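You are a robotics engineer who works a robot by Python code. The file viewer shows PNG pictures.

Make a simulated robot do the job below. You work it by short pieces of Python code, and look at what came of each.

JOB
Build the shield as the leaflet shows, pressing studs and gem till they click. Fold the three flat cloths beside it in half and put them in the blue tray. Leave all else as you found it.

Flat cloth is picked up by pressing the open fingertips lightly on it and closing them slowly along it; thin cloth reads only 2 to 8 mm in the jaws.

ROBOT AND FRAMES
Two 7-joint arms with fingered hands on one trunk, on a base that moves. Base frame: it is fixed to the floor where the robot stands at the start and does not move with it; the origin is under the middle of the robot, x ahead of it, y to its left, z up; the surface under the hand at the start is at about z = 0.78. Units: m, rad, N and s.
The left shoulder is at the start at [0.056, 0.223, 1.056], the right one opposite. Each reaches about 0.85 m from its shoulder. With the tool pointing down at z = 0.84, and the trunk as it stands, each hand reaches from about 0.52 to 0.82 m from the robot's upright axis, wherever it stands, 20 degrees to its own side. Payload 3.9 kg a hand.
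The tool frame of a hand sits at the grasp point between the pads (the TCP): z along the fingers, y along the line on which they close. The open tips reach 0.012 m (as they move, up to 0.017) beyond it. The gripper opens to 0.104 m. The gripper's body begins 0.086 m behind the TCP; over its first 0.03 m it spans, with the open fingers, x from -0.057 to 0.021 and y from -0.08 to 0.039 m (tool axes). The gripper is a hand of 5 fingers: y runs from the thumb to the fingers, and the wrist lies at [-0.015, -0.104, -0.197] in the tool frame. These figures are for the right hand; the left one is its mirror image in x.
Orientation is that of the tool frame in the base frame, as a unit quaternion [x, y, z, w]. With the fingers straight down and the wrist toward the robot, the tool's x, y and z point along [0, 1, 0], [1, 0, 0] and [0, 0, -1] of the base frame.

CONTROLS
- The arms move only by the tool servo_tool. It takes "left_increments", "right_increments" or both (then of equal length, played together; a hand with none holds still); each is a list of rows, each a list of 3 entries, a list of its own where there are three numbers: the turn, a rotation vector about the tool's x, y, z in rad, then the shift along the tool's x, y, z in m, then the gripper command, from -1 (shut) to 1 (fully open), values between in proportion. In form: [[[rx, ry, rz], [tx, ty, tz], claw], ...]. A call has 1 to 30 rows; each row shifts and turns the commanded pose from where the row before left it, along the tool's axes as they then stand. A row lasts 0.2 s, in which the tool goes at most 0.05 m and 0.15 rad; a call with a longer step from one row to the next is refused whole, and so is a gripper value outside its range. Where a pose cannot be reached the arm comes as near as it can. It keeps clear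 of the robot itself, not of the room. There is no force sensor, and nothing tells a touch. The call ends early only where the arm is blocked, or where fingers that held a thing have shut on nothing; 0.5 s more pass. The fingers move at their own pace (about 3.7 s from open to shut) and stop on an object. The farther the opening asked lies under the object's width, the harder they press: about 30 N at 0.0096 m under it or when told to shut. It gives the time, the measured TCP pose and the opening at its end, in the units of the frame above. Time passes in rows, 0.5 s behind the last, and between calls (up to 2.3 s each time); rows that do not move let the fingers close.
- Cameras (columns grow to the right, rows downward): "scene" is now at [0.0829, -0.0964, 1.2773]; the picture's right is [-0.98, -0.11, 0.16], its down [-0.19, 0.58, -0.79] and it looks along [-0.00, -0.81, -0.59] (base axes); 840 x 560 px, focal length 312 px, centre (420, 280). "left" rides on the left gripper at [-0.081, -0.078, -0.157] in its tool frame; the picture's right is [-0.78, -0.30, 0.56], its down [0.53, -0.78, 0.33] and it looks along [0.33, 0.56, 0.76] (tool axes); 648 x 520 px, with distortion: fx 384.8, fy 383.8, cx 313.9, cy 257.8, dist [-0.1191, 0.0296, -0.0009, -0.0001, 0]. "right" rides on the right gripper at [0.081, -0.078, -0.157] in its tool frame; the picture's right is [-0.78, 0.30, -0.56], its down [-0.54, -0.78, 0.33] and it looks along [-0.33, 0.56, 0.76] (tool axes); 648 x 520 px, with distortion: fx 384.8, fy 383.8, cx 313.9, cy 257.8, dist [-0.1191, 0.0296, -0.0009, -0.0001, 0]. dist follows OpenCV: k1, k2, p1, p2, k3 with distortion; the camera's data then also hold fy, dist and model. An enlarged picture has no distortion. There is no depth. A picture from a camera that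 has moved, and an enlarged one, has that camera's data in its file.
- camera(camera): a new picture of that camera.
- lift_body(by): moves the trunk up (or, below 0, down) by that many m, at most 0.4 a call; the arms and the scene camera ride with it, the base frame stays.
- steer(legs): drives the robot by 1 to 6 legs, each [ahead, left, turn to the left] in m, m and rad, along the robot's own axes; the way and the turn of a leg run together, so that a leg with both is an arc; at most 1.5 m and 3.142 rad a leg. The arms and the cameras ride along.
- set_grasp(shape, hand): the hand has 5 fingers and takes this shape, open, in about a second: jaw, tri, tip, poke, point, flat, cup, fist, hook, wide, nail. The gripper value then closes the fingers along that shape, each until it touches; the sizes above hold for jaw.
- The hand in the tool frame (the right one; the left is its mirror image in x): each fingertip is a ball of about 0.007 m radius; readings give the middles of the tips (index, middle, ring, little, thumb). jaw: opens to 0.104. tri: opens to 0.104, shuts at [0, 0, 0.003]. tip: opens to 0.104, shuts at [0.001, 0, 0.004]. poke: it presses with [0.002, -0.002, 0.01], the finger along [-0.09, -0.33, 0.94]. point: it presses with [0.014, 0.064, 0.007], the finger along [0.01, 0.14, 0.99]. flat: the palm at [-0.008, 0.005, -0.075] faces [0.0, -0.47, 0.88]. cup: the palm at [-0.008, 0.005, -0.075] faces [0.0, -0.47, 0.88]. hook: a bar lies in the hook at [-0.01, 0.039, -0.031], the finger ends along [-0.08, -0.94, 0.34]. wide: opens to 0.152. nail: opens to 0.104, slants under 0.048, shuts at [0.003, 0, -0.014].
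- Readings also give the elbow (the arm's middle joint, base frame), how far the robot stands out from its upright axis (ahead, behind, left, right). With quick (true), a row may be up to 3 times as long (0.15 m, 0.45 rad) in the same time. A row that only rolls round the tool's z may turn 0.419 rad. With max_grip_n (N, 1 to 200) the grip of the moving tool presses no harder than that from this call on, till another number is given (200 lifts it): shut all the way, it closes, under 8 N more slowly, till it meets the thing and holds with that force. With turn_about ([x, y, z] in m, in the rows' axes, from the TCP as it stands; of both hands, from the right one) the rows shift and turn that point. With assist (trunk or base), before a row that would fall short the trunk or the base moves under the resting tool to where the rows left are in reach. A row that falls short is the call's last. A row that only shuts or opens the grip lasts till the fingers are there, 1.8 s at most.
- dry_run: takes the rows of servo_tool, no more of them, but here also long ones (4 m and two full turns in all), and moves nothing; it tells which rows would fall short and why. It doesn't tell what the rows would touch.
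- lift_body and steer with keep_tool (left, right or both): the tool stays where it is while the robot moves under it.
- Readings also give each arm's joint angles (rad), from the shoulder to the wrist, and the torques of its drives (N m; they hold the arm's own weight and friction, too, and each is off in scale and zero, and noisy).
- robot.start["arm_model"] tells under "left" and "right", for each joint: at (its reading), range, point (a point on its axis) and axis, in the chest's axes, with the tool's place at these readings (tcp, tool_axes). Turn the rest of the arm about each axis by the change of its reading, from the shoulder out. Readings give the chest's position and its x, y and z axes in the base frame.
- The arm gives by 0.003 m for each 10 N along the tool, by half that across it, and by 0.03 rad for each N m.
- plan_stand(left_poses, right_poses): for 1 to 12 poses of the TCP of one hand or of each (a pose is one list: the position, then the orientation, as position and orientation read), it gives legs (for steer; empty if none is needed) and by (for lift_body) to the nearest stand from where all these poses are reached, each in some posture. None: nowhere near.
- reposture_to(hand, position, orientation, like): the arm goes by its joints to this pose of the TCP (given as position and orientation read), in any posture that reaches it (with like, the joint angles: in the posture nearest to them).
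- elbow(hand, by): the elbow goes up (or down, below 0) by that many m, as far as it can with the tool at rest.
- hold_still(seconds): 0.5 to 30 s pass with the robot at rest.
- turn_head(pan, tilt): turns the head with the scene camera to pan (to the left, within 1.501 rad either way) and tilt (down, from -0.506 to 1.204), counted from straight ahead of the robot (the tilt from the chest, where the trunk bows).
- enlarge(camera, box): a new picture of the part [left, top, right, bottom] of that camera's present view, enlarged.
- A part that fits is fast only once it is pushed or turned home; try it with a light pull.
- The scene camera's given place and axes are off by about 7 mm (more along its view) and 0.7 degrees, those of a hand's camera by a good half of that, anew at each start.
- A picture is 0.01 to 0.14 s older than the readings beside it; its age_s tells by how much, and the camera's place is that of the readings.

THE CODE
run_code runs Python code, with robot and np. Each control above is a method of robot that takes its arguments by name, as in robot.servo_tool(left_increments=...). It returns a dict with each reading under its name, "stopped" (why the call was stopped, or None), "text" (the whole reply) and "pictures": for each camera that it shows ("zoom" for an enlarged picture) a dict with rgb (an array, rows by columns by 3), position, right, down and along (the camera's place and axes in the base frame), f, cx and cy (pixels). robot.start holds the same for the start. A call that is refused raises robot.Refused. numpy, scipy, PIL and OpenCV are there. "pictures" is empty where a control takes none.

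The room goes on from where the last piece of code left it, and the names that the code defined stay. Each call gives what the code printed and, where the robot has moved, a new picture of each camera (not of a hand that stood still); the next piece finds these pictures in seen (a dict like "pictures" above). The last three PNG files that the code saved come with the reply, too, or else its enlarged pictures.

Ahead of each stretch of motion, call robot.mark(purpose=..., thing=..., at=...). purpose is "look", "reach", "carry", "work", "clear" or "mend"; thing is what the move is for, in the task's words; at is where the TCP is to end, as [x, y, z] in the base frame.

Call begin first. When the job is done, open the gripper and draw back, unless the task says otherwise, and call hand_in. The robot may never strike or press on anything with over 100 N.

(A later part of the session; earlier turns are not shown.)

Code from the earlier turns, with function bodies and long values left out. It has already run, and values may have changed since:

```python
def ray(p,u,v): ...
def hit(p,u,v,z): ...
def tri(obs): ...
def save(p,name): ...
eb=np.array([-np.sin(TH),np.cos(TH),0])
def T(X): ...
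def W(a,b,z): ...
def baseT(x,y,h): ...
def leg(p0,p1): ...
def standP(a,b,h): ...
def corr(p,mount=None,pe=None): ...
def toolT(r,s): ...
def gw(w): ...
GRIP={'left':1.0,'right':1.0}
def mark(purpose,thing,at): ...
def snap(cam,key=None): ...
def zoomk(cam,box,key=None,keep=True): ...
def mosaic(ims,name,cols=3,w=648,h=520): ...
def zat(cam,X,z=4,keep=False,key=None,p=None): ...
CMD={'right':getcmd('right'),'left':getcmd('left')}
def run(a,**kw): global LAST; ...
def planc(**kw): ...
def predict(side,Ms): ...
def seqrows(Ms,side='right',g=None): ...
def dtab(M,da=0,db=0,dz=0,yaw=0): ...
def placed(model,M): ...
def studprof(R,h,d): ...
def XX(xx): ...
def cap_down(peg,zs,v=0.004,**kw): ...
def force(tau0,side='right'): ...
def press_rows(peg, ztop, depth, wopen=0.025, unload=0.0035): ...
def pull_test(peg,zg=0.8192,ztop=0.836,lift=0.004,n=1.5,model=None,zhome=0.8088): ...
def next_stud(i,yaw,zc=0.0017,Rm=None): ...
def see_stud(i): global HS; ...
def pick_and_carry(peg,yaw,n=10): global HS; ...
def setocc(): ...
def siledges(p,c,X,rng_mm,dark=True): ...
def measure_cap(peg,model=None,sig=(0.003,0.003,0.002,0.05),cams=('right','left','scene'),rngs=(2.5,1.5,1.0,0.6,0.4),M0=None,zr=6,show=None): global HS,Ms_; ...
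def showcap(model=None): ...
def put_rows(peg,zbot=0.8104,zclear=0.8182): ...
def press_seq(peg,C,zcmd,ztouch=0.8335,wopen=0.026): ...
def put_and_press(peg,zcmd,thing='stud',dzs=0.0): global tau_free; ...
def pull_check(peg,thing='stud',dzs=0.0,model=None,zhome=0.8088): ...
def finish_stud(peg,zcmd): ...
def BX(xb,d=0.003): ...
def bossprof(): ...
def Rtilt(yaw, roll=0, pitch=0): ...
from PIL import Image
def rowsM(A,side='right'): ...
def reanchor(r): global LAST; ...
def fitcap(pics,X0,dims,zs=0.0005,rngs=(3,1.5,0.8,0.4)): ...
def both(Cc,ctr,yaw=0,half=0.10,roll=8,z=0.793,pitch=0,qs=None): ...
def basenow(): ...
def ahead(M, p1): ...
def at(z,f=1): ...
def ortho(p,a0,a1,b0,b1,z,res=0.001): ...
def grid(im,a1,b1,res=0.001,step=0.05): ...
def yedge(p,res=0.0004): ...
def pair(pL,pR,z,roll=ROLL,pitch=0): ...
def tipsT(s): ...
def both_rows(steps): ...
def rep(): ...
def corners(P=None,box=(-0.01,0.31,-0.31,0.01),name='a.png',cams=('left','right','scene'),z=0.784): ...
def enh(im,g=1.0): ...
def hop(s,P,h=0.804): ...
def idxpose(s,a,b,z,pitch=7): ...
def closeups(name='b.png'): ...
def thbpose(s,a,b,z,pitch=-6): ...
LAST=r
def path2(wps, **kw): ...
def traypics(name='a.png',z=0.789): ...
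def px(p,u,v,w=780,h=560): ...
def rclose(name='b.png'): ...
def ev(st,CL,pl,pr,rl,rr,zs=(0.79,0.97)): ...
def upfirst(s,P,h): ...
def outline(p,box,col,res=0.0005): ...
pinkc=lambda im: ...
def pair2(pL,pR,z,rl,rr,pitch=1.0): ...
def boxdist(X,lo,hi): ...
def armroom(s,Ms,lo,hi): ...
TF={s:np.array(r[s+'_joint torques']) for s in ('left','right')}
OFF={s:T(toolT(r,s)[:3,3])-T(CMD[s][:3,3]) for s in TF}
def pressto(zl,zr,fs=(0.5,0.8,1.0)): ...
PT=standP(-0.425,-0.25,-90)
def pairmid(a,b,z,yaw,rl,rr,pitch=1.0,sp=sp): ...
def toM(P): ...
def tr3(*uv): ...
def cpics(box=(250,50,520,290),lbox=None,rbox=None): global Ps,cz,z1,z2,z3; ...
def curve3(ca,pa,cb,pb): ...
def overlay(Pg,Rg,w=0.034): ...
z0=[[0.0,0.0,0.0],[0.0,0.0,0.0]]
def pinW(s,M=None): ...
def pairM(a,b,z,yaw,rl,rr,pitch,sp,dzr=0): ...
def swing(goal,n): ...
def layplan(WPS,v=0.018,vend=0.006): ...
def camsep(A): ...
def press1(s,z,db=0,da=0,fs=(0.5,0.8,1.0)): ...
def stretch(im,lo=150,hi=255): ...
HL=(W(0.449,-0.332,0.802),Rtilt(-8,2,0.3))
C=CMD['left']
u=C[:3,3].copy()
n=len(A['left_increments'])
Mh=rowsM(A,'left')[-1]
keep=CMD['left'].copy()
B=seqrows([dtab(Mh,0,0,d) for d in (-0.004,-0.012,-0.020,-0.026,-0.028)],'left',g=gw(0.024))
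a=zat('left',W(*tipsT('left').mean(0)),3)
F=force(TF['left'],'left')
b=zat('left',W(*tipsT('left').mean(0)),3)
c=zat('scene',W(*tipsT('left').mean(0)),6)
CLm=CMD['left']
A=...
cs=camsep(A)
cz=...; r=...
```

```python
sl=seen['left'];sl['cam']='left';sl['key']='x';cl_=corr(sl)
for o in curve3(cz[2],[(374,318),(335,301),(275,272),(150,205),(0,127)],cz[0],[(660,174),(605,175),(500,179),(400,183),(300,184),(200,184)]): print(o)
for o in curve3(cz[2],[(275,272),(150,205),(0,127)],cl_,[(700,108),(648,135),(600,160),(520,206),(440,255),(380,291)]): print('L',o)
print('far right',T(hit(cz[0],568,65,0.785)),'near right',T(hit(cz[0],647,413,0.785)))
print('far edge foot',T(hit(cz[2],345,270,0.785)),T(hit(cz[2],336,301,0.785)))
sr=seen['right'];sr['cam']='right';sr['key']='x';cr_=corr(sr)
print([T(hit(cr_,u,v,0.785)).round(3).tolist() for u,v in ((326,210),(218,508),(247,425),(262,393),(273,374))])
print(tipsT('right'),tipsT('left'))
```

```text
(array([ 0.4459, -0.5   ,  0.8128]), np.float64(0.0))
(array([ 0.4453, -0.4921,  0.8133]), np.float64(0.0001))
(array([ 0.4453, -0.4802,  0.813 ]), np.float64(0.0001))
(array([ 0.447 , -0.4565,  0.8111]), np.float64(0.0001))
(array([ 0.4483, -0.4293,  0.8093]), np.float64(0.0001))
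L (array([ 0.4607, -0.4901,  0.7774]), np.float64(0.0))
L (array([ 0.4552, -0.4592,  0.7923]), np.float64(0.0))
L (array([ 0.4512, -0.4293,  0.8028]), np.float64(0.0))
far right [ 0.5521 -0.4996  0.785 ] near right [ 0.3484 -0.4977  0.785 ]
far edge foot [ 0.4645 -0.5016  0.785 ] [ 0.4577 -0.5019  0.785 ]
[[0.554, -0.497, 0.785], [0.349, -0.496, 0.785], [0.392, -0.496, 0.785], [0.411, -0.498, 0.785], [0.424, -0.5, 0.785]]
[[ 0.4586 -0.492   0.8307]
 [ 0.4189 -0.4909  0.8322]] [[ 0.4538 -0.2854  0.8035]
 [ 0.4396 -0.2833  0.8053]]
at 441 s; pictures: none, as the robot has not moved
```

```python
Rr=Rtilt(0,-8,0.3)
A=planc(right=[(W(0.449,-0.483,0.820),Rr),(W(0.449,-0.483,0.7950),Rr)],gr=gw(0.033),v=0.012,blend=0.008,vend=0.004,gfrac=(0,0.3))
cs=camsep(A);print(cs)
A['right_increments']+=[z0+[gw(0.033)],z0+[-1.0]]
if cs.min()>0.02:
    mark('reach','white cloth: right end of its middle ridge',W(0.449,-0.483,0.795))
    r=run(A,max_grip_n=15)
    for s in ('left','right'): print(s,np.linalg.norm(np.diff(tipsT(s),axis=0)),tipsT(s).round(4).tolist())
    closeups('b.png');save(zoomk('scene',[370,160,530,260],keep=False),'a.png')
```

```text
[0.048 0.047 0.046 0.047 0.047]
t 444.9 stopped None
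right T [ 0.4497 -0.4816  0.7964] yaw -0.07 z [-0.0055  0.1408] w 0.0 q [1.414, 0.475, -1.189, 1.189, 0.925, -1.082, 0.73] tau [18.31, 1.49, 4.25, 1.07, -0.26, -0.07, -0.14] elb [ 0.087  -0.6831  0.969 ]
  meas-cmd mm [0.66 1.37 1.4 ] [ 0.1  -0.01 -0.09]
left 0.014460290453514518 [[0.4538, -0.2851, 0.8035], [0.4396, -0.283, 0.8053]]
right 0.014507239572020526 [[0.4569, -0.4794, 0.7917], [0.4428, -0.4825, 0.7932]]
at 445 s; pictures: scene, right, b.png, a.png
```

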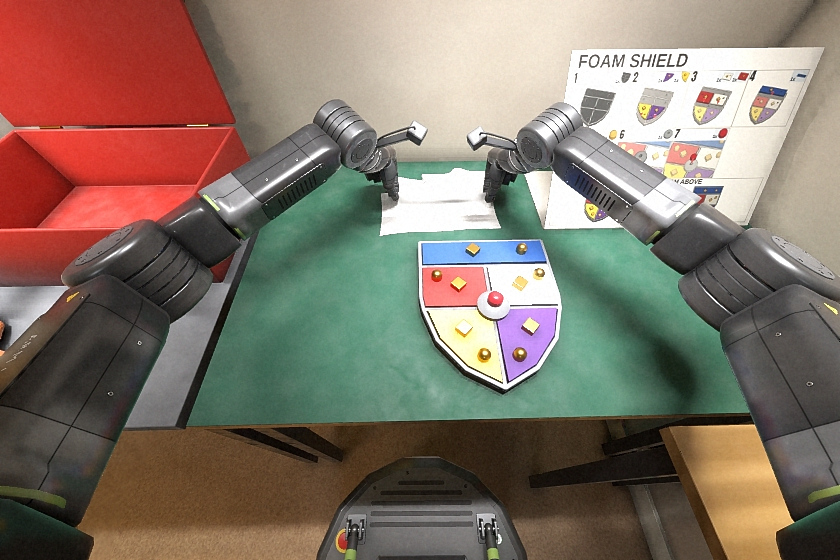

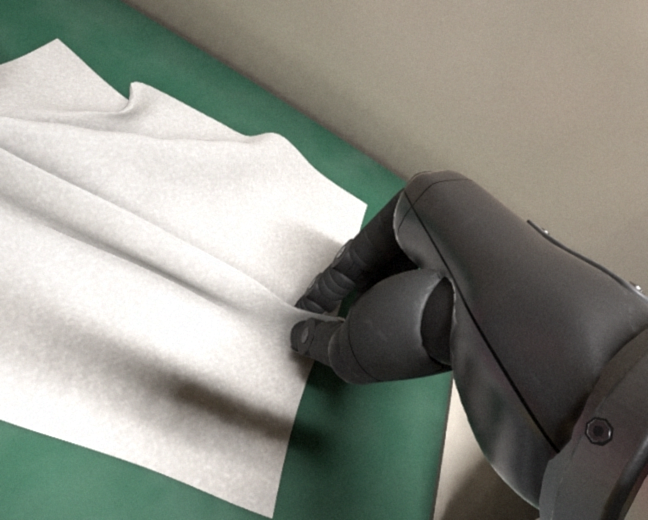

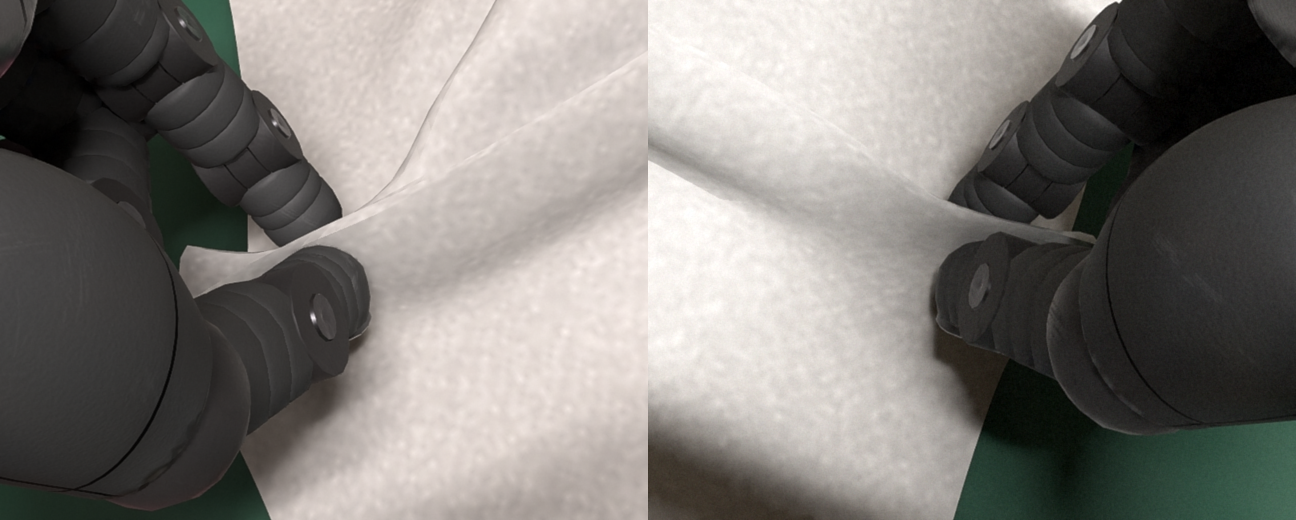

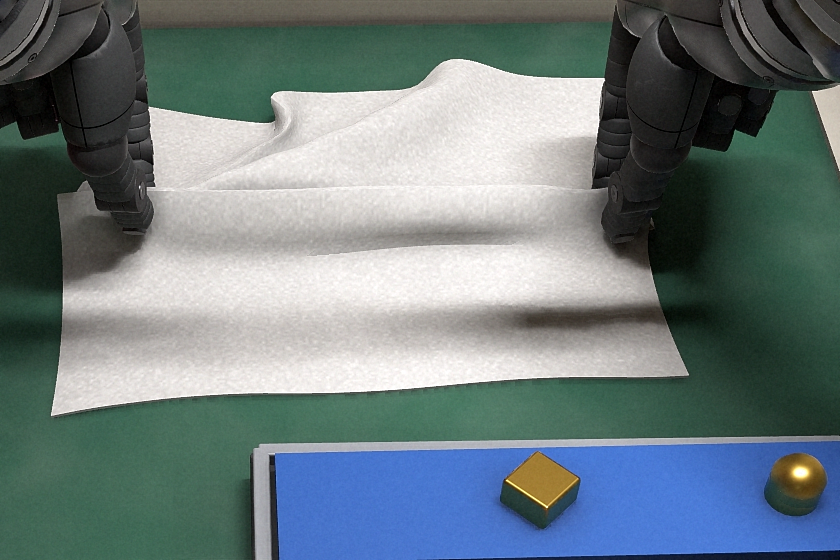

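```python
PIN={s:(np.array(LAST[s+'_fingertips'][0])+np.array(LAST[s+'_fingertips'][4]))/2 for s in ('left','right')};print(PIN)
pl,pr=T(pinW('left')),T(pinW('right'));print(pl,pr,np.linalg.norm(pl-pr))
Gc=pairM(-0.415,-0.755,0.995,-90,9,-9,1,0.193,0.0);Gc={s:ahead(Gc[s],PT) for s in Gc}
pl1,pr1=T(pinW('left',Gc['left'])),T(pinW('right',Gc['right']));m1=(pl1+pr1)/2;yw=np.degrees(np.arctan2(*(pl1-pr1)[[1,0]]))-90;print(m1,yw)
m0=(pl+pr)/2
WPS=[(m0[0],m0[1],0.835,0.5,10,-8.5,0.5,0.194,-0.002),(m0[0],m0[1],0.90,0,9,-9,1,0.193,0),(m0[0]-0.003,m0[1],0.950,0,9,-9,1,0.193,0),(m0[0]-0.04,m0[1]+0.014,0.987,yw/2,9,-9,1,0.193,0),(m1[0],m1[1],0.995,yw,9,-9,1,0.193,0)]
A,Gs=layplan(WPS,v=0.022,vend=0.006)
print([np.round(A[s+'_increments'][0][0],3) for s in ('left','right')],[np.round(A[s+'_increments'][0][1],3) for s in ('left','right')])
cs=camsep(A);print(cs)
d=robot.dry_run(**A);print(d['text'][:60])
if d['text'].startswith('every row') and cs.min()>0.02:
    mark('work','white cloth: lift by its middle line so that it folds in half',Gs[-1]['right'][:3,3])
    r=run(A)
    for s in ('left','right'): print(s,np.linalg.norm(np.diff(tipsT(s),axis=0)))
    cpics((270,70,570,270))
```

```text
{'left': array([-0.0015, -0.0008,  0.0024]), 'right': array([0.0002, 0.0003, 0.004 ])}
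[ 0.4461 -0.2849  0.805 ] [ 0.4492 -0.4823  0.7911] 0.19793130342434498
[ 0.2558 -0.3221  0.995 ] -1.1264806247096288
[ 0.448 -0.384  0.805  0.897 11.    -8.     0.297  0.197 -0.014] 18
[array([-0.01 ,  0.01 , -0.063]), array([ 0.003,  0.005, -0.012])] [array([-0.004,  0.   , -0.015]), array([ 0.004, -0.001, -0.023])]
[0.039 0.037 0.036 0.035 0.035 0.035 0.035 0.035 0.035 0.035 0.035 0.035 0.035 0.035 0.035 0.035 0.035 0.035]
every row is in reach
left fingertips at the last pose, as n
t 449.5 stopped None
left T [ 0.2587 -0.2223  0.9969] yaw -1.26 z [-0.0219 -0.1563] w 0.0078 q [1.637, 0.644, -0.986, 1.988, 1.131, -1.749, 1.204] tau [10.63, -0.37, 4.09, 0.08, -0.46, 0.51, -0.15] elb [0.0874 0.0797 1.042 ]
right T [ 0.2535 -0.4191  0.9992] yaw -0.99 z [-0.0181  0.1555] w 0.0 q [1.7, 0.607, -1.063, 1.967, 1.154, -1.724, 1.257] tau [15.57, 1.06, 5.62, -0.7, -0.63, 0.48, -0.06] elb [ 0.0776 -0.7225  1.058 ]
  meas-cmd mm [ 0.26  1.55 -0.17] [ 0.01  0.08 -0.05]
  meas-cmd mm [-0.12  0.29  0.27] [0.   0.22 0.06]
left 0.014460290453514452
right 0.014507239572020587
at 451 s; pictures: scene, right, left, a.png
```

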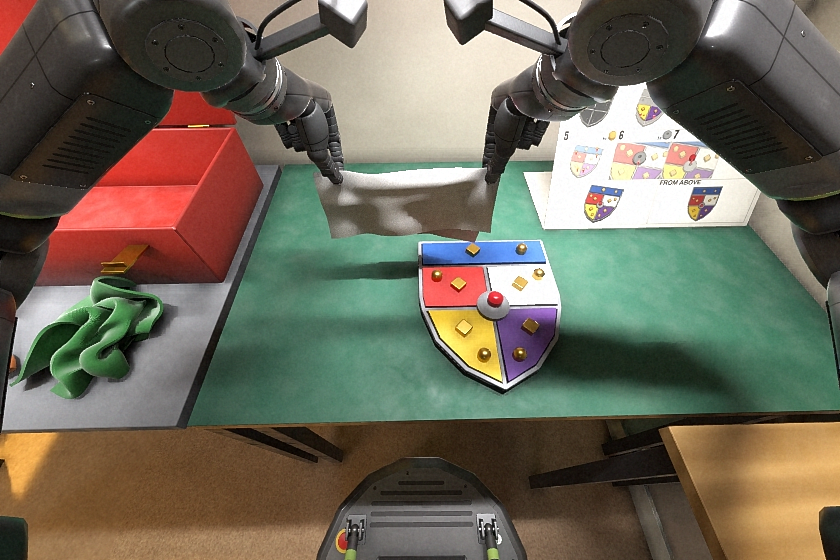

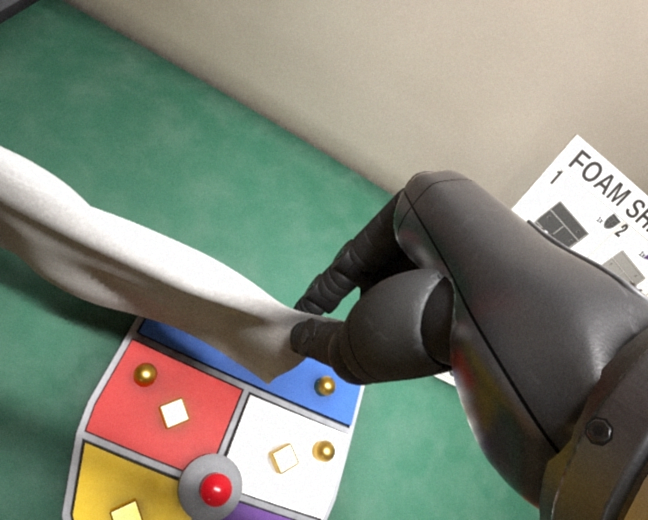

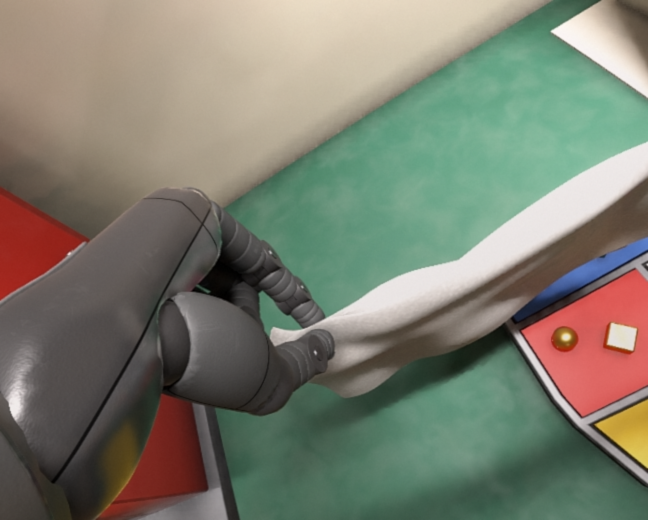

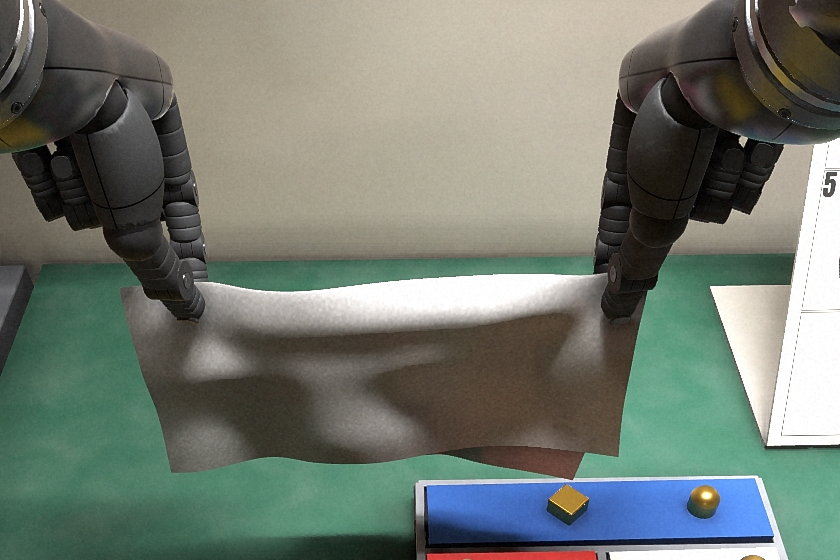

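```python
mark('carry','folded white cloth to the blue tray',W(-0.415,-0.755,0.995))
lg=leg(basenow(),PT);print(lg)
r=robot.steer(legs=[lg]);reanchor(r)
for s in ('left','right'): print(s,np.linalg.norm(np.diff(tipsT(s),axis=0)),T(pinW(s)))
cpics((290,130,550,303))
```

```text
[-0.19335219027393924, -0.08293044098503483, -1.5511355309337906]
base [-0.4238 -0.2451] h -90.6 stopped None chest z 1.0622
left [-0.3205 -0.7527  0.9965] meas-cmd [ 1.1 -0.4 -0.5]
right [-0.5176 -0.7493  0.9987] meas-cmd [ 0.3 -0.2  0.2]
left 0.01467821515035117 [-0.3234 -0.7514  0.9949]
right 0.013729894391436424 [-0.5171 -0.7493  0.9946]
at 457 s; pictures: scene, right, left, a.png
```

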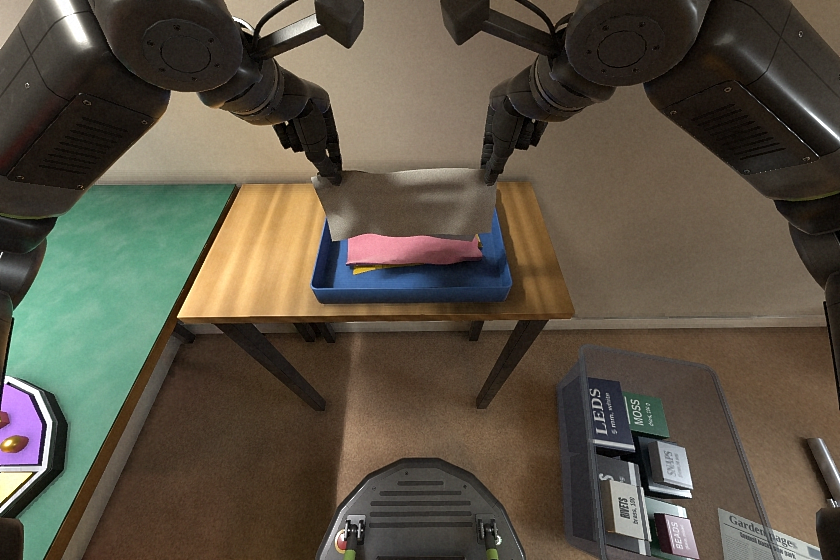

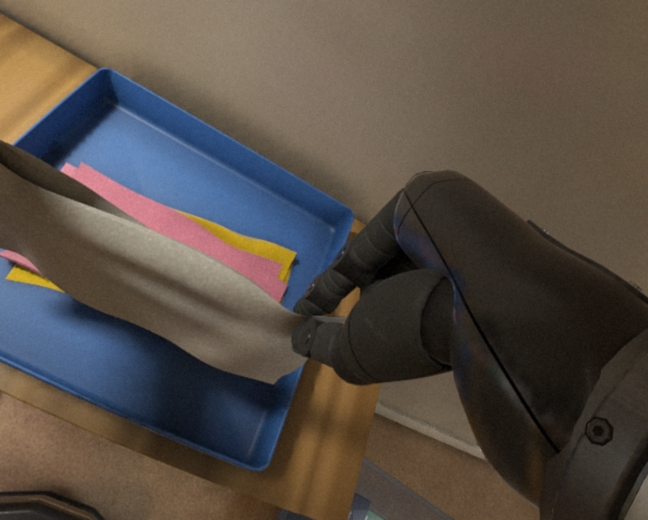

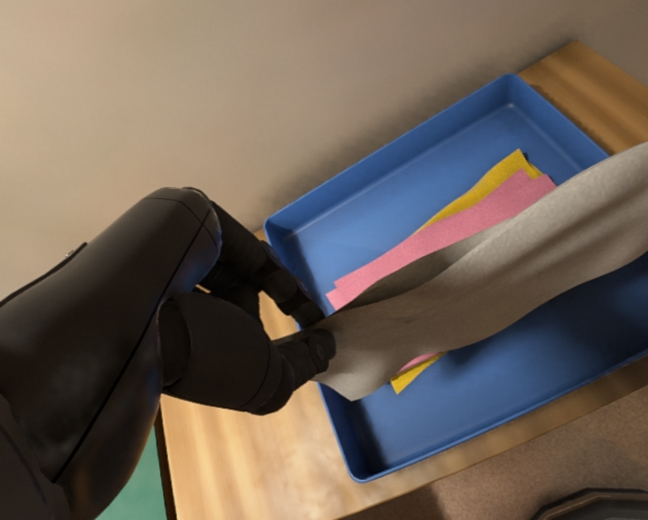

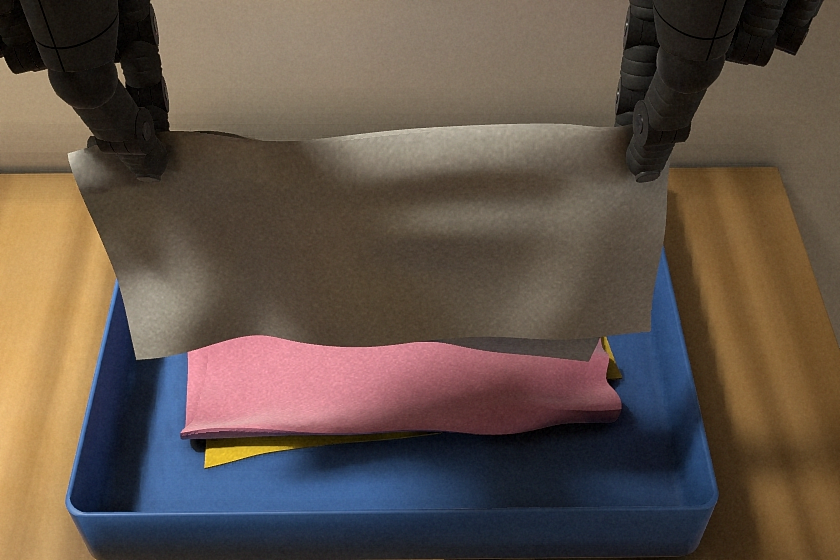

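```python
print('NL',*tr3((136,359),(352,401),None))
print('NR',*tr3((650,332),None,(274,384)))
print('crest L end',*tr3((68,153),(272,338),None))
for b in (-0.73,-0.74,-0.75,-0.76,-0.77):
    o,d=ray(cz[0],588,361);t=(b-T(o)[1])/(d@eb);print('FR',T(o+d*t).round(3))
for u,v in ((250,335),(330,346),(420,341),(550,337)):
    o,d=ray(cz[0],u,v);t=(-0.745-T(o)[1])/(d@eb);print('edge',T(o+d*t).round(3))
```

```text
NL [-0.2934 -0.7364  0.8895] [[1.0, 0.1], [-0.6, 0.3]]
NR [-0.5393 -0.7384  0.9016] [[1.4, -0.2], [-0.8, -0.4]]
crest L end [-0.2861 -0.7675  0.9822] [[12.0, 3.2], [-8.0, 3.3]]
FR [-0.51  -0.73   0.891]
FR [-0.512 -0.74   0.88 ]
FR [-0.515 -0.75   0.869]
FR [-0.518 -0.76   0.858]
FR [-0.52  -0.77   0.847]
edge [-0.348 -0.745  0.896]
edge [-0.386 -0.745  0.888]
edge [-0.43  -0.745  0.89 ]
edge [-0.493 -0.745  0.892]
at 457 s; pictures: none, as the robot has not moved
```

```python
def moved(c,B):
    q=dict(c);q['position']=B[:3,:3]@c['position']+B[:3,3]
    for k in ('right','down','along'): q[k]=B[:3,:3]@c[k]
    return q
def camat(s,pos,Rm):
    p=dict(seen[s]);p['cam']=s;p['key']='x';return moved(corr(p),toM((W(*pos),Rm))@np.linalg.inv(toolT(LAST,s)))
cl441=camat('left',(0.4476,-0.2825,0.8064),Rtilt(-3,10.97,0.45))
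cr441=camat('right',(0.4399,-0.4917,0.8348),Rtilt(-2,-6,0.3))
cr445=camat('right',(0.4497,-0.4816,0.7964),Rtilt(0,-8.1,0.3))
p=dict(seen['scene']);p['cam']='scene';p['key']='x';cs_=moved(corr(p),baseT(*standP(-0.2493,-0.3222,-1.1))@np.linalg.inv(baseT(*basenow())))
print('far left',T(tri([(cl441,281,222),(cr441,44,64)])[0]),T(hit(cl441,281,222,0.785)),T(hit(cr445,57,39,0.785)))
print('far right 441',T(hit(cl441,546,41,0.785)),'445',T(hit(cr445,367,205,0.785)))
print('near right 445',T(hit(cr445,272,517,0.785)),T(hit(cs_,370+689*160/840,160+376*160/840,0.785)))
print('near left 445',T(hit(cs_,370+52*160/840,160+415*160/840,0.785)))
zl=zoomk('left',[260,190,540,414],keep=False);zr=zoomk('right',[0,110,340,383],keep=False)
mosaic([enh(zl['rgb'],0.7),enh(zr['rgb'],0.7)],'a.png',2)
```

```text
far left [ 0.5366 -0.2855  0.7875] [ 0.538 -0.285  0.785] [ 0.5379 -0.2836  0.785 ]
far right 441 [ 0.5511 -0.4961  0.785 ] 445 [ 0.553  -0.4974  0.785 ]
near right 445 [ 0.3642 -0.5005  0.785 ] [ 0.356  -0.5014  0.785 ]
near left 445 [ 0.342  -0.2537  0.785 ]
at 457 s; pictures: a.png
```

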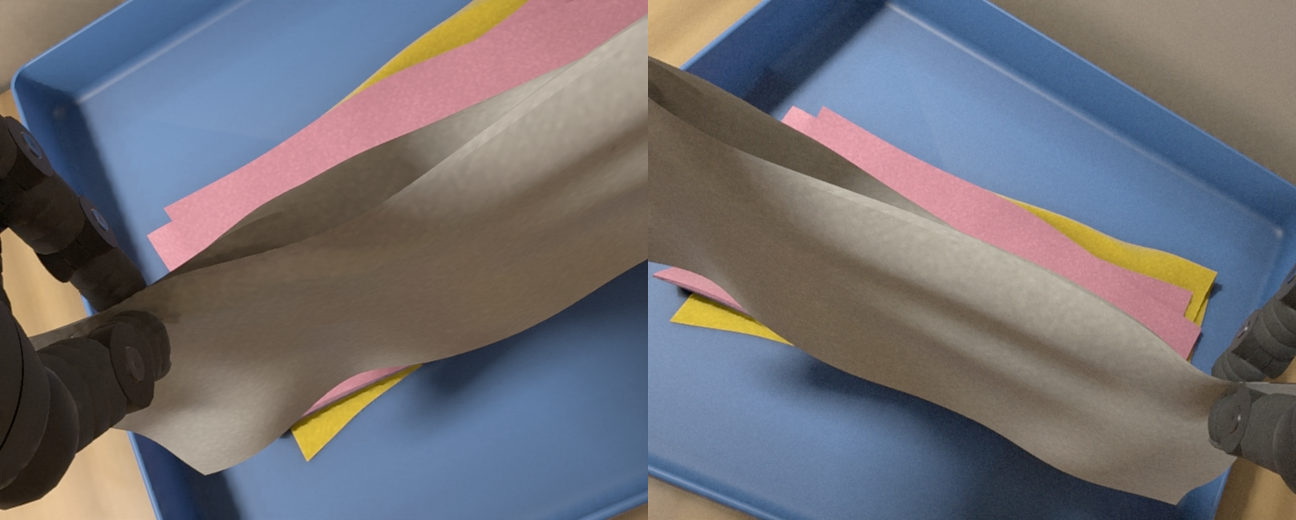

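```python
WPS=[(-0.419,-0.850,0.975,-90,9,-9,0,0.196,-0.002),(-0.419,-0.893,0.930,-90,9,-9,0,0.197,-0.004),(-0.419,-0.856,0.900,-90,9,-9,-3,0.197,-0.006),(-0.419,-0.816,0.861,-89.5,9,-9,-7,0.197,-0.004),(-0.419,-0.783,0.829,-89,9,-9,-10,0.197,-0.002),(-0.419,-0.760,0.814,-88.5,9,-9,-12,0.197,0.0)]
A,Gs=layplan(WPS,v=0.02,vend=0.006)
print([np.round(A[s+'_increments'][0][0],3) for s in ('left','right')],[np.round(A[s+'_increments'][0][1],3) for s in ('left','right')])
cs=camsep(A);print(cs.min())
d=robot.dry_run(**A);print(d['text'][:40])
for s in ('left','right'): predict(s,[g[s] for g in Gs][3::4]+[Gs[-1][s]])
if d['text'].startswith('every row') and cs.min()>0.02:
    mark('carry','folded white cloth: lay it in the blue tray',Gs[-1]['right'][:3,3])
    r=run(A)
    for s in ('left','right'): print(s,np.linalg.norm(np.diff(tipsT(s),axis=0)),T(pinW(s)))
    cpics((300,170,520,317))
```

```text
[ -0.42   -0.75    0.995 -90.639   8.971  -8.896   0.915   0.194  -0.   ] 18
[array([-0.004, -0.   , -0.002]), array([-0.009,  0.   , -0.002])] [array([0.001, 0.018, 0.   ]), array([0.   , 0.018, 0.   ])]
0.036
every row is in reach
left fingertips at
pred [ 1.7   0.6  -1.14  1.72  1.09 -1.55  1.08] err 0.0000 margin 0.46 elbow [-0.032 -0.589  1.055] wrist [-0.274 -0.725  1.178]
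pred [ 1.66  0.53 -1.23  1.48  1.05 -1.37  0.96] err 0.0000 margin 0.64 elbow [-0.053 -0.6    1.042] wrist [-0.273 -0.788  1.13 ]
pred [ 1.56  0.67 -1.3   1.82  0.87 -1.32  1.21] err 0.0000 margin 0.68 elbow [-0.013 -0.574  1.014] wrist [-0.274 -0.718  1.069]
pred [ 1.41  0.76 -1.39  2.1   0.57 -1.34  1.45] err 0.0000 margin 0.41 elbow [ 0.01  -0.548  0.98 ] wrist [-0.277 -0.641  1.001]
pred [ 1.37  0.78 -1.42  2.19  0.46 -1.38  1.53] err 0.0000 margin 0.33 elbow [ 0.015 -0.54   0.97 ] wrist [-0.279 -0.614  0.983]
pred [ 1.74  0.57 -1.19  1.7   1.11 -1.52  1.1 ] err 0.0000 margin 0.49 elbow [-0.809 -0.585  1.066] wrist [-0.563 -0.724  1.178]
pred [ 1.69  0.49 -1.27  1.45  1.06 -1.34  0.98] err 0.0000 margin 0.67 elbow [-0.786 -0.597  1.05 ] wrist [-0.564 -0.787  1.128]
pred [ 1.58  0.63 -1.35  1.79  0.87 -1.29  1.22] err 0.0000 margin 0.71 elbow [-0.826 -0.573  1.02 ] wrist [-0.563 -0.718  1.065]
pred [ 1.44  0.73 -1.42  2.07  0.59 -1.29  1.43] err 0.0000 margin 0.45 elbow [-0.851 -0.547  0.987] wrist [-0.565 -0.645  1.   ]
pred [ 1.39  0.75 -1.44  2.15  0.49 -1.31  1.48] err 0.0000 margin 0.37 elbow [-0.857 -0.538  0.975] wrist [-0.566 -0.62   0.984]
t 462.0 stopped None
left T [-0.3186 -0.7579  0.8158] yaw -87.42 z [-0.1512 -0.2057] w 0.0078 q [1.199, 0.757, -1.225, 2.183, 0.435, -1.428, 1.405] tau [9.66, 0.69, 3.98, 1.72, -0.65, 0.44, -0.22] elb [ 0.0082 -0.5265  0.935 ]
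right T [-0.5179 -0.7615  0.818 ] yaw -89.46 z [ 0.1641 -0.1996] w 0.0 q [1.271, 0.726, -1.293, 2.143, 0.469, -1.361, 1.391] tau [14.82, 1.45, 5.61, 1.59, -0.85, 0.34, 0.0] elb [-0.853  -0.5301  0.947 ]
  meas-cmd mm [ 0.09 -0.27 -0.39] [ 0.35 -0.01  0.1 ]
  meas-cmd mm [0.33 0.06 0.21] [ 0.12 -0.25  0.04]
left 0.014678215150351222 [-0.3205 -0.7574  0.814 ]
right 0.013729894391436551 [-0.5175 -0.7626  0.814 ]
at 462 s; pictures: scene, right, left, a.png
```

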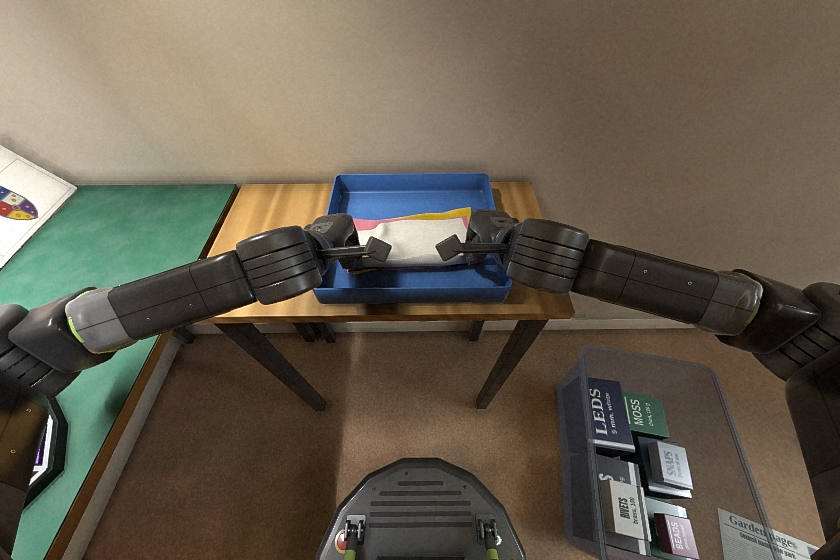

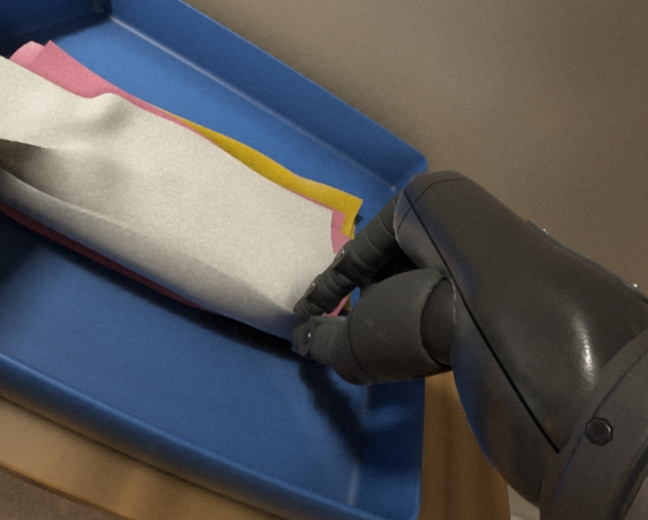

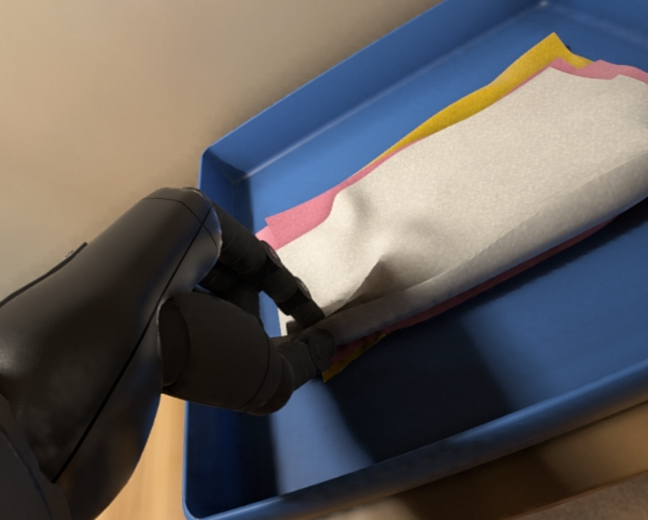

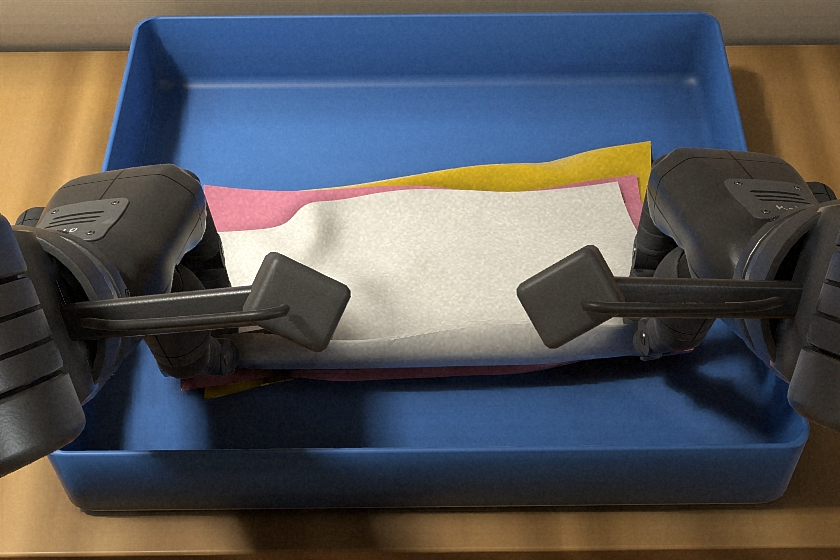

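```python
mark('clear','white cloth: let go in the tray',CMD['right'][:3,3]+np.array([0,0,0.09]))
g=gw(0.040)
st=[(0.001,0.001),(0.003,0.002),(0.006,0.004),(0.009,0.006),(0.012,0.009),(0.015,0.015),(0.018,0.027),(0.020,0.045),(0.020,0.066),(0.020,0.084),(0.020,0.092)]
A=both_rows([((0.018*max(0,(dz-0.015)/0.077),db*0.9,dz),(-0.018*max(0,(dz-0.015)/0.077),db*0.9,dz),g) for db,dz in st])
r=run(A)
cpics((300,170,520,317))
```

```text
t 464.8 stopped None
left T [-0.3004 -0.7391  0.9083] yaw -87.54 z [-0.1514 -0.2055] w 0.0423 q [1.367, 0.808, -1.084, 2.292, 0.7, -1.587, 1.36] tau [8.92, 0.9, 4.16, 0.94, -0.7, 0.46, -0.18] elb [ 0.0204 -0.5338  0.981 ]
right T [-0.5361 -0.7429  0.9099] yaw -89.46 z [ 0.1641 -0.1996] w 0.0417 q [1.436, 0.782, -1.161, 2.251, 0.73, -1.508, 1.344] tau [14.12, 1.99, 5.61, -0.21, -0.95, 0.44, -0.05] elb [-0.8678 -0.5333  0.994 ]
  meas-cmd mm [0.25 0.57 0.11] [ 0.34 -0.02 -0.01]
  meas-cmd mm [0.18 0.67 0.11] [ 0.12 -0.25  0.04]
at 465 s; pictures: scene, right, left, a.png
```

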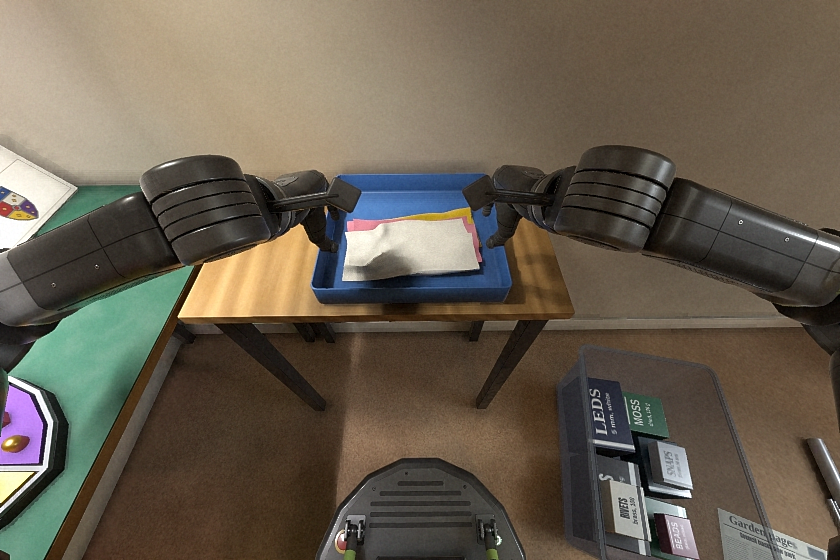

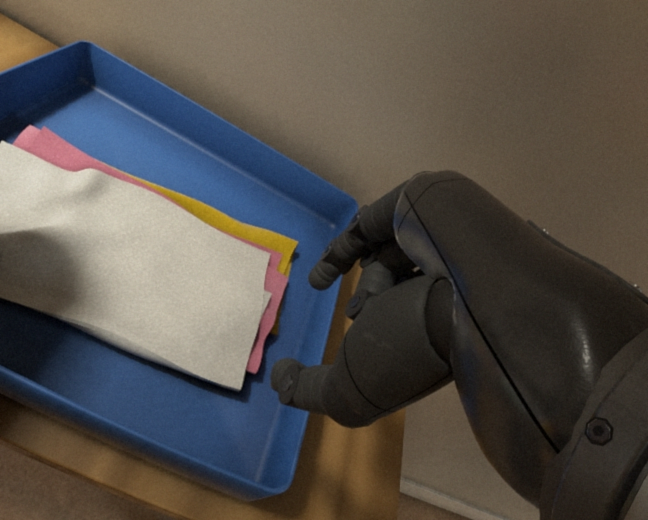

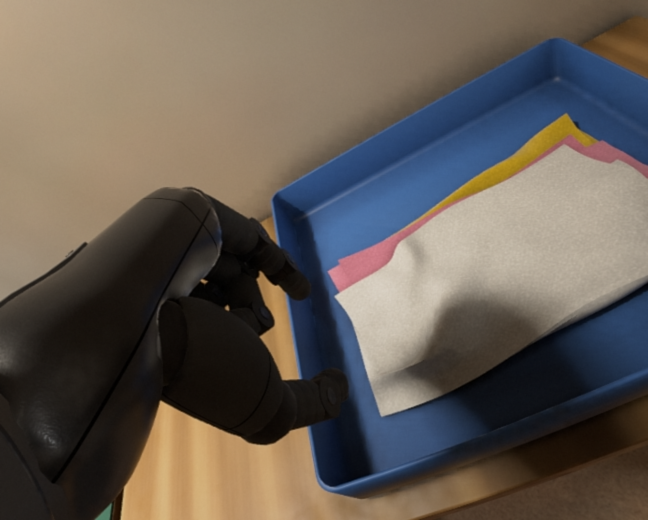

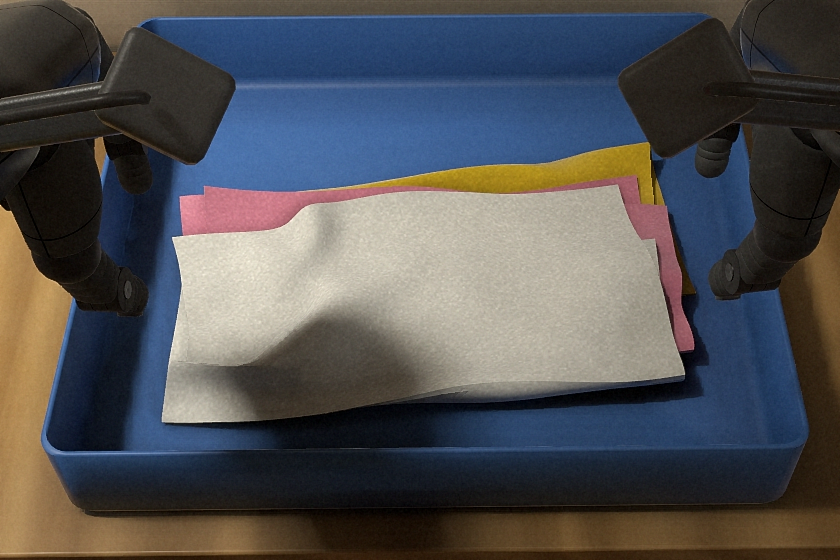

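```python
for n,uv in dict(TL=((173,237),(335,295),(1,140)),TR=((618,185),(563,144),(270,253)),BR=((655,239),(617,159),(271,293)),FL=((162,422),(382,416),None),FR=((684,378),None,(241,390)),bump=((311,203),(400,241),(92,168)),pTL=((204,186),(338,262),(44,126)),pBL=((179,196),(328,271),(30,125)),pTR=((668,206),(603,141),(289,277)),pBR=((636,176),(570,135),(281,254)),yF=((649,142),(567,114),(298,242))).items():
    print(n,*tr3(*uv))
zl=zoomk('left',[310,240,530,420],keep=False);zr=zoomk('right',[130,230,340,400],keep=False);zs=zoomk('scene',[330,205,435,290],keep=False)
save({'rgb':enh(zl['rgb'],0.7)},'a.png');save({'rgb':enh(zr['rgb'],0.7)},'b.png');save({'rgb':enh(zs['rgb'],0.7)},'c.png')
```

```text
TL [-0.2843 -0.8381  0.8047] [[0.8, -0.9], [-0.5, 0.3], [-0.1, 0.6]]
TR [-0.5197 -0.8841  0.7931] [[0.1, -0.7], [-0.2, -0.1], [-0.3, 0.5]]
BR [-0.5336 -0.836   0.8004] [[0.2, -0.5], [-0.2, -0.1], [-0.2, 0.4]]
FL [-0.289  -0.7314  0.7892] [[1.0, 0.1], [-0.6, 0.2]]
FR [-0.5391 -0.7477  0.7965] [[2.1, 0.0], [-1.2, -0.7]]
bump [-0.355  -0.8534  0.8119] [[-0.0, 0.1], [0.0, -0.0], [0.0, -0.1]]
pTL [-0.2971 -0.87    0.8086] [[-0.1, 0.8], [-0.6, -1.6], [-0.8, 1.1]]
pBL [-0.2827 -0.8717  0.8005] [[1.0, -0.0], [-0.7, -0.2], [-0.3, 0.5]]
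pTR [-0.5453 -0.8681  0.7922] [[-0.0, -0.3], [-0.8, -1.4], [-0.8, 1.4]]
pBR [-0.5298 -0.889   0.7944] [[-0.2, 0.1], [-0.2, -0.5], [-0.1, 0.4]]
yF [-0.5385 -0.9057  0.8034] [[1.4, 0.6], [-0.5, -0.9], [-0.9, 0.1]]
at 465 s; pictures: a.png, b.png, c.png
```

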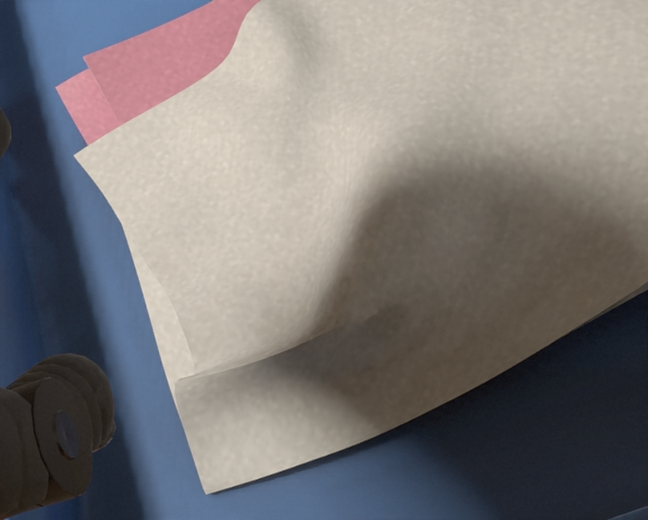

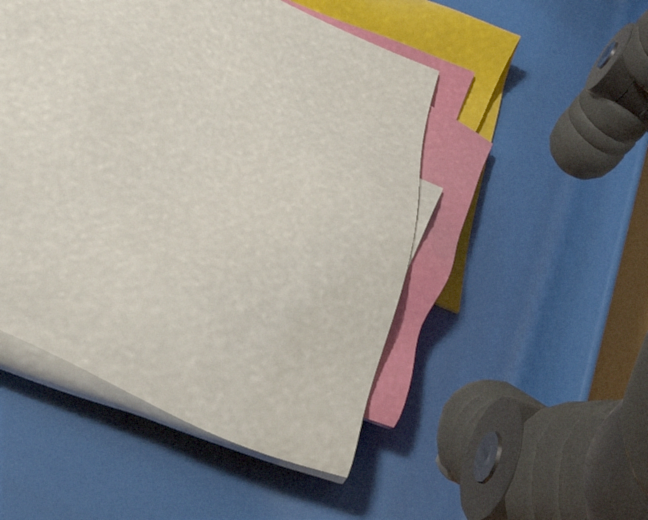

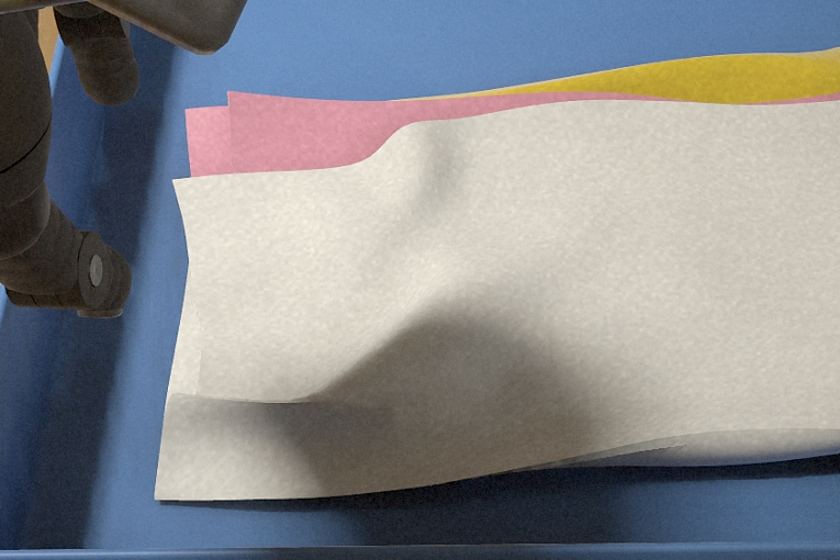

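```python
mark('mend','white cloth: even up its right corners by stroking the top layer toward the fold',W(-0.513,-0.776,0.803))
r=robot.set_grasp(shape='poke',hand='right');reanchor(r);GRIP['right']=1.0
print(r['right_fingertips'],r['right_grip_width'])
tipP=np.array(r['right_fingertips'][0])
for pi,ro in ((0,-6),(6,-6),(10,-8)):
    Rk=Rtilt(-90,ro,pi);Ms=[toM((W(-0.514,b,0.795)-Rk@tipP,Rk)) for b in (-0.777,-0.738)]
    print(pi,ro,[T(Ms[-1][:3,3]+Rk@np.array(t)).round(3).tolist() for t in r['right_fingertips']]);predict('right',Ms)
save(zat('scene',W(*T(CMD['right'][:3,3]))+np.array([0,0,0.03]),5),'a.png');save(snap('right'),'b.png')
```

```text
base [-0.4238 -0.2452] h -90.5 stopped None chest z 1.0627
left [-0.3005 -0.7391  0.9082] meas-cmd [-0.2  0.6  0.3]
right [-0.5361 -0.7428  0.9097] meas-cmd [ 0.8  0.5 -0.4]
[[0.0033, 0.0039, 0.0041], [-0.0084, -0.0037, -0.0442], [-0.0248, -0.0056, -0.0517], [-0.038, -0.0093, -0.0553], [0.0107, 0.0007, -0.0389]] 0.0
0 -6 [[-0.514, -0.738, 0.795], [-0.531, -0.73, 0.842], [-0.548, -0.728, 0.848], [-0.561, -0.725, 0.85], [-0.511, -0.735, 0.839]]
pred [ 1.35  0.65 -1.32  1.96  0.72 -1.4   1.29] err 0.0000 margin 0.55 elbow [-0.831 -0.553  0.961] wrist [-0.553 -0.669  0.993]
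pred [ 1.36  0.69 -1.36  2.1   0.7  -1.45  1.39] err 0.0000 margin 0.41 elbow [-0.843 -0.545  0.965] wrist [-0.553 -0.63   0.993]
6 -6 [[-0.514, -0.738, 0.795], [-0.531, -0.735, 0.842], [-0.548, -0.734, 0.848], [-0.561, -0.731, 0.851], [-0.511, -0.739, 0.839]]
pred [ 1.39  0.63 -1.31  1.88  0.86 -1.41  1.23] err 0.0000 margin 0.60 elbow [-0.825 -0.56   0.97 ] wrist [-0.554 -0.69   1.004]
pred [ 1.4   0.68 -1.37  2.03  0.85 -1.44  1.34] err 0.0000 margin 0.48 elbow [-0.839 -0.552  0.976] wrist [-0.554 -0.651  1.004]
10 -8 [[-0.514, -0.738, 0.795], [-0.532, -0.739, 0.842], [-0.55, -0.738, 0.847], [-0.563, -0.735, 0.849], [-0.513, -0.742, 0.839]]
pred [ 1.4   0.63 -1.3   1.83  0.95 -1.39  1.19] err 0.0000 margin 0.62 elbow [-0.825 -0.561  0.972] wrist [-0.561 -0.705  1.008]
pred [ 1.41  0.69 -1.35  1.98  0.94 -1.41  1.3 ] err 0.0000 margin 0.53 elbow [-0.84  -0.552  0.978] wrist [-0.561 -0.666  1.008]
at 466 s; pictures: scene, right, a.png, b.png
```

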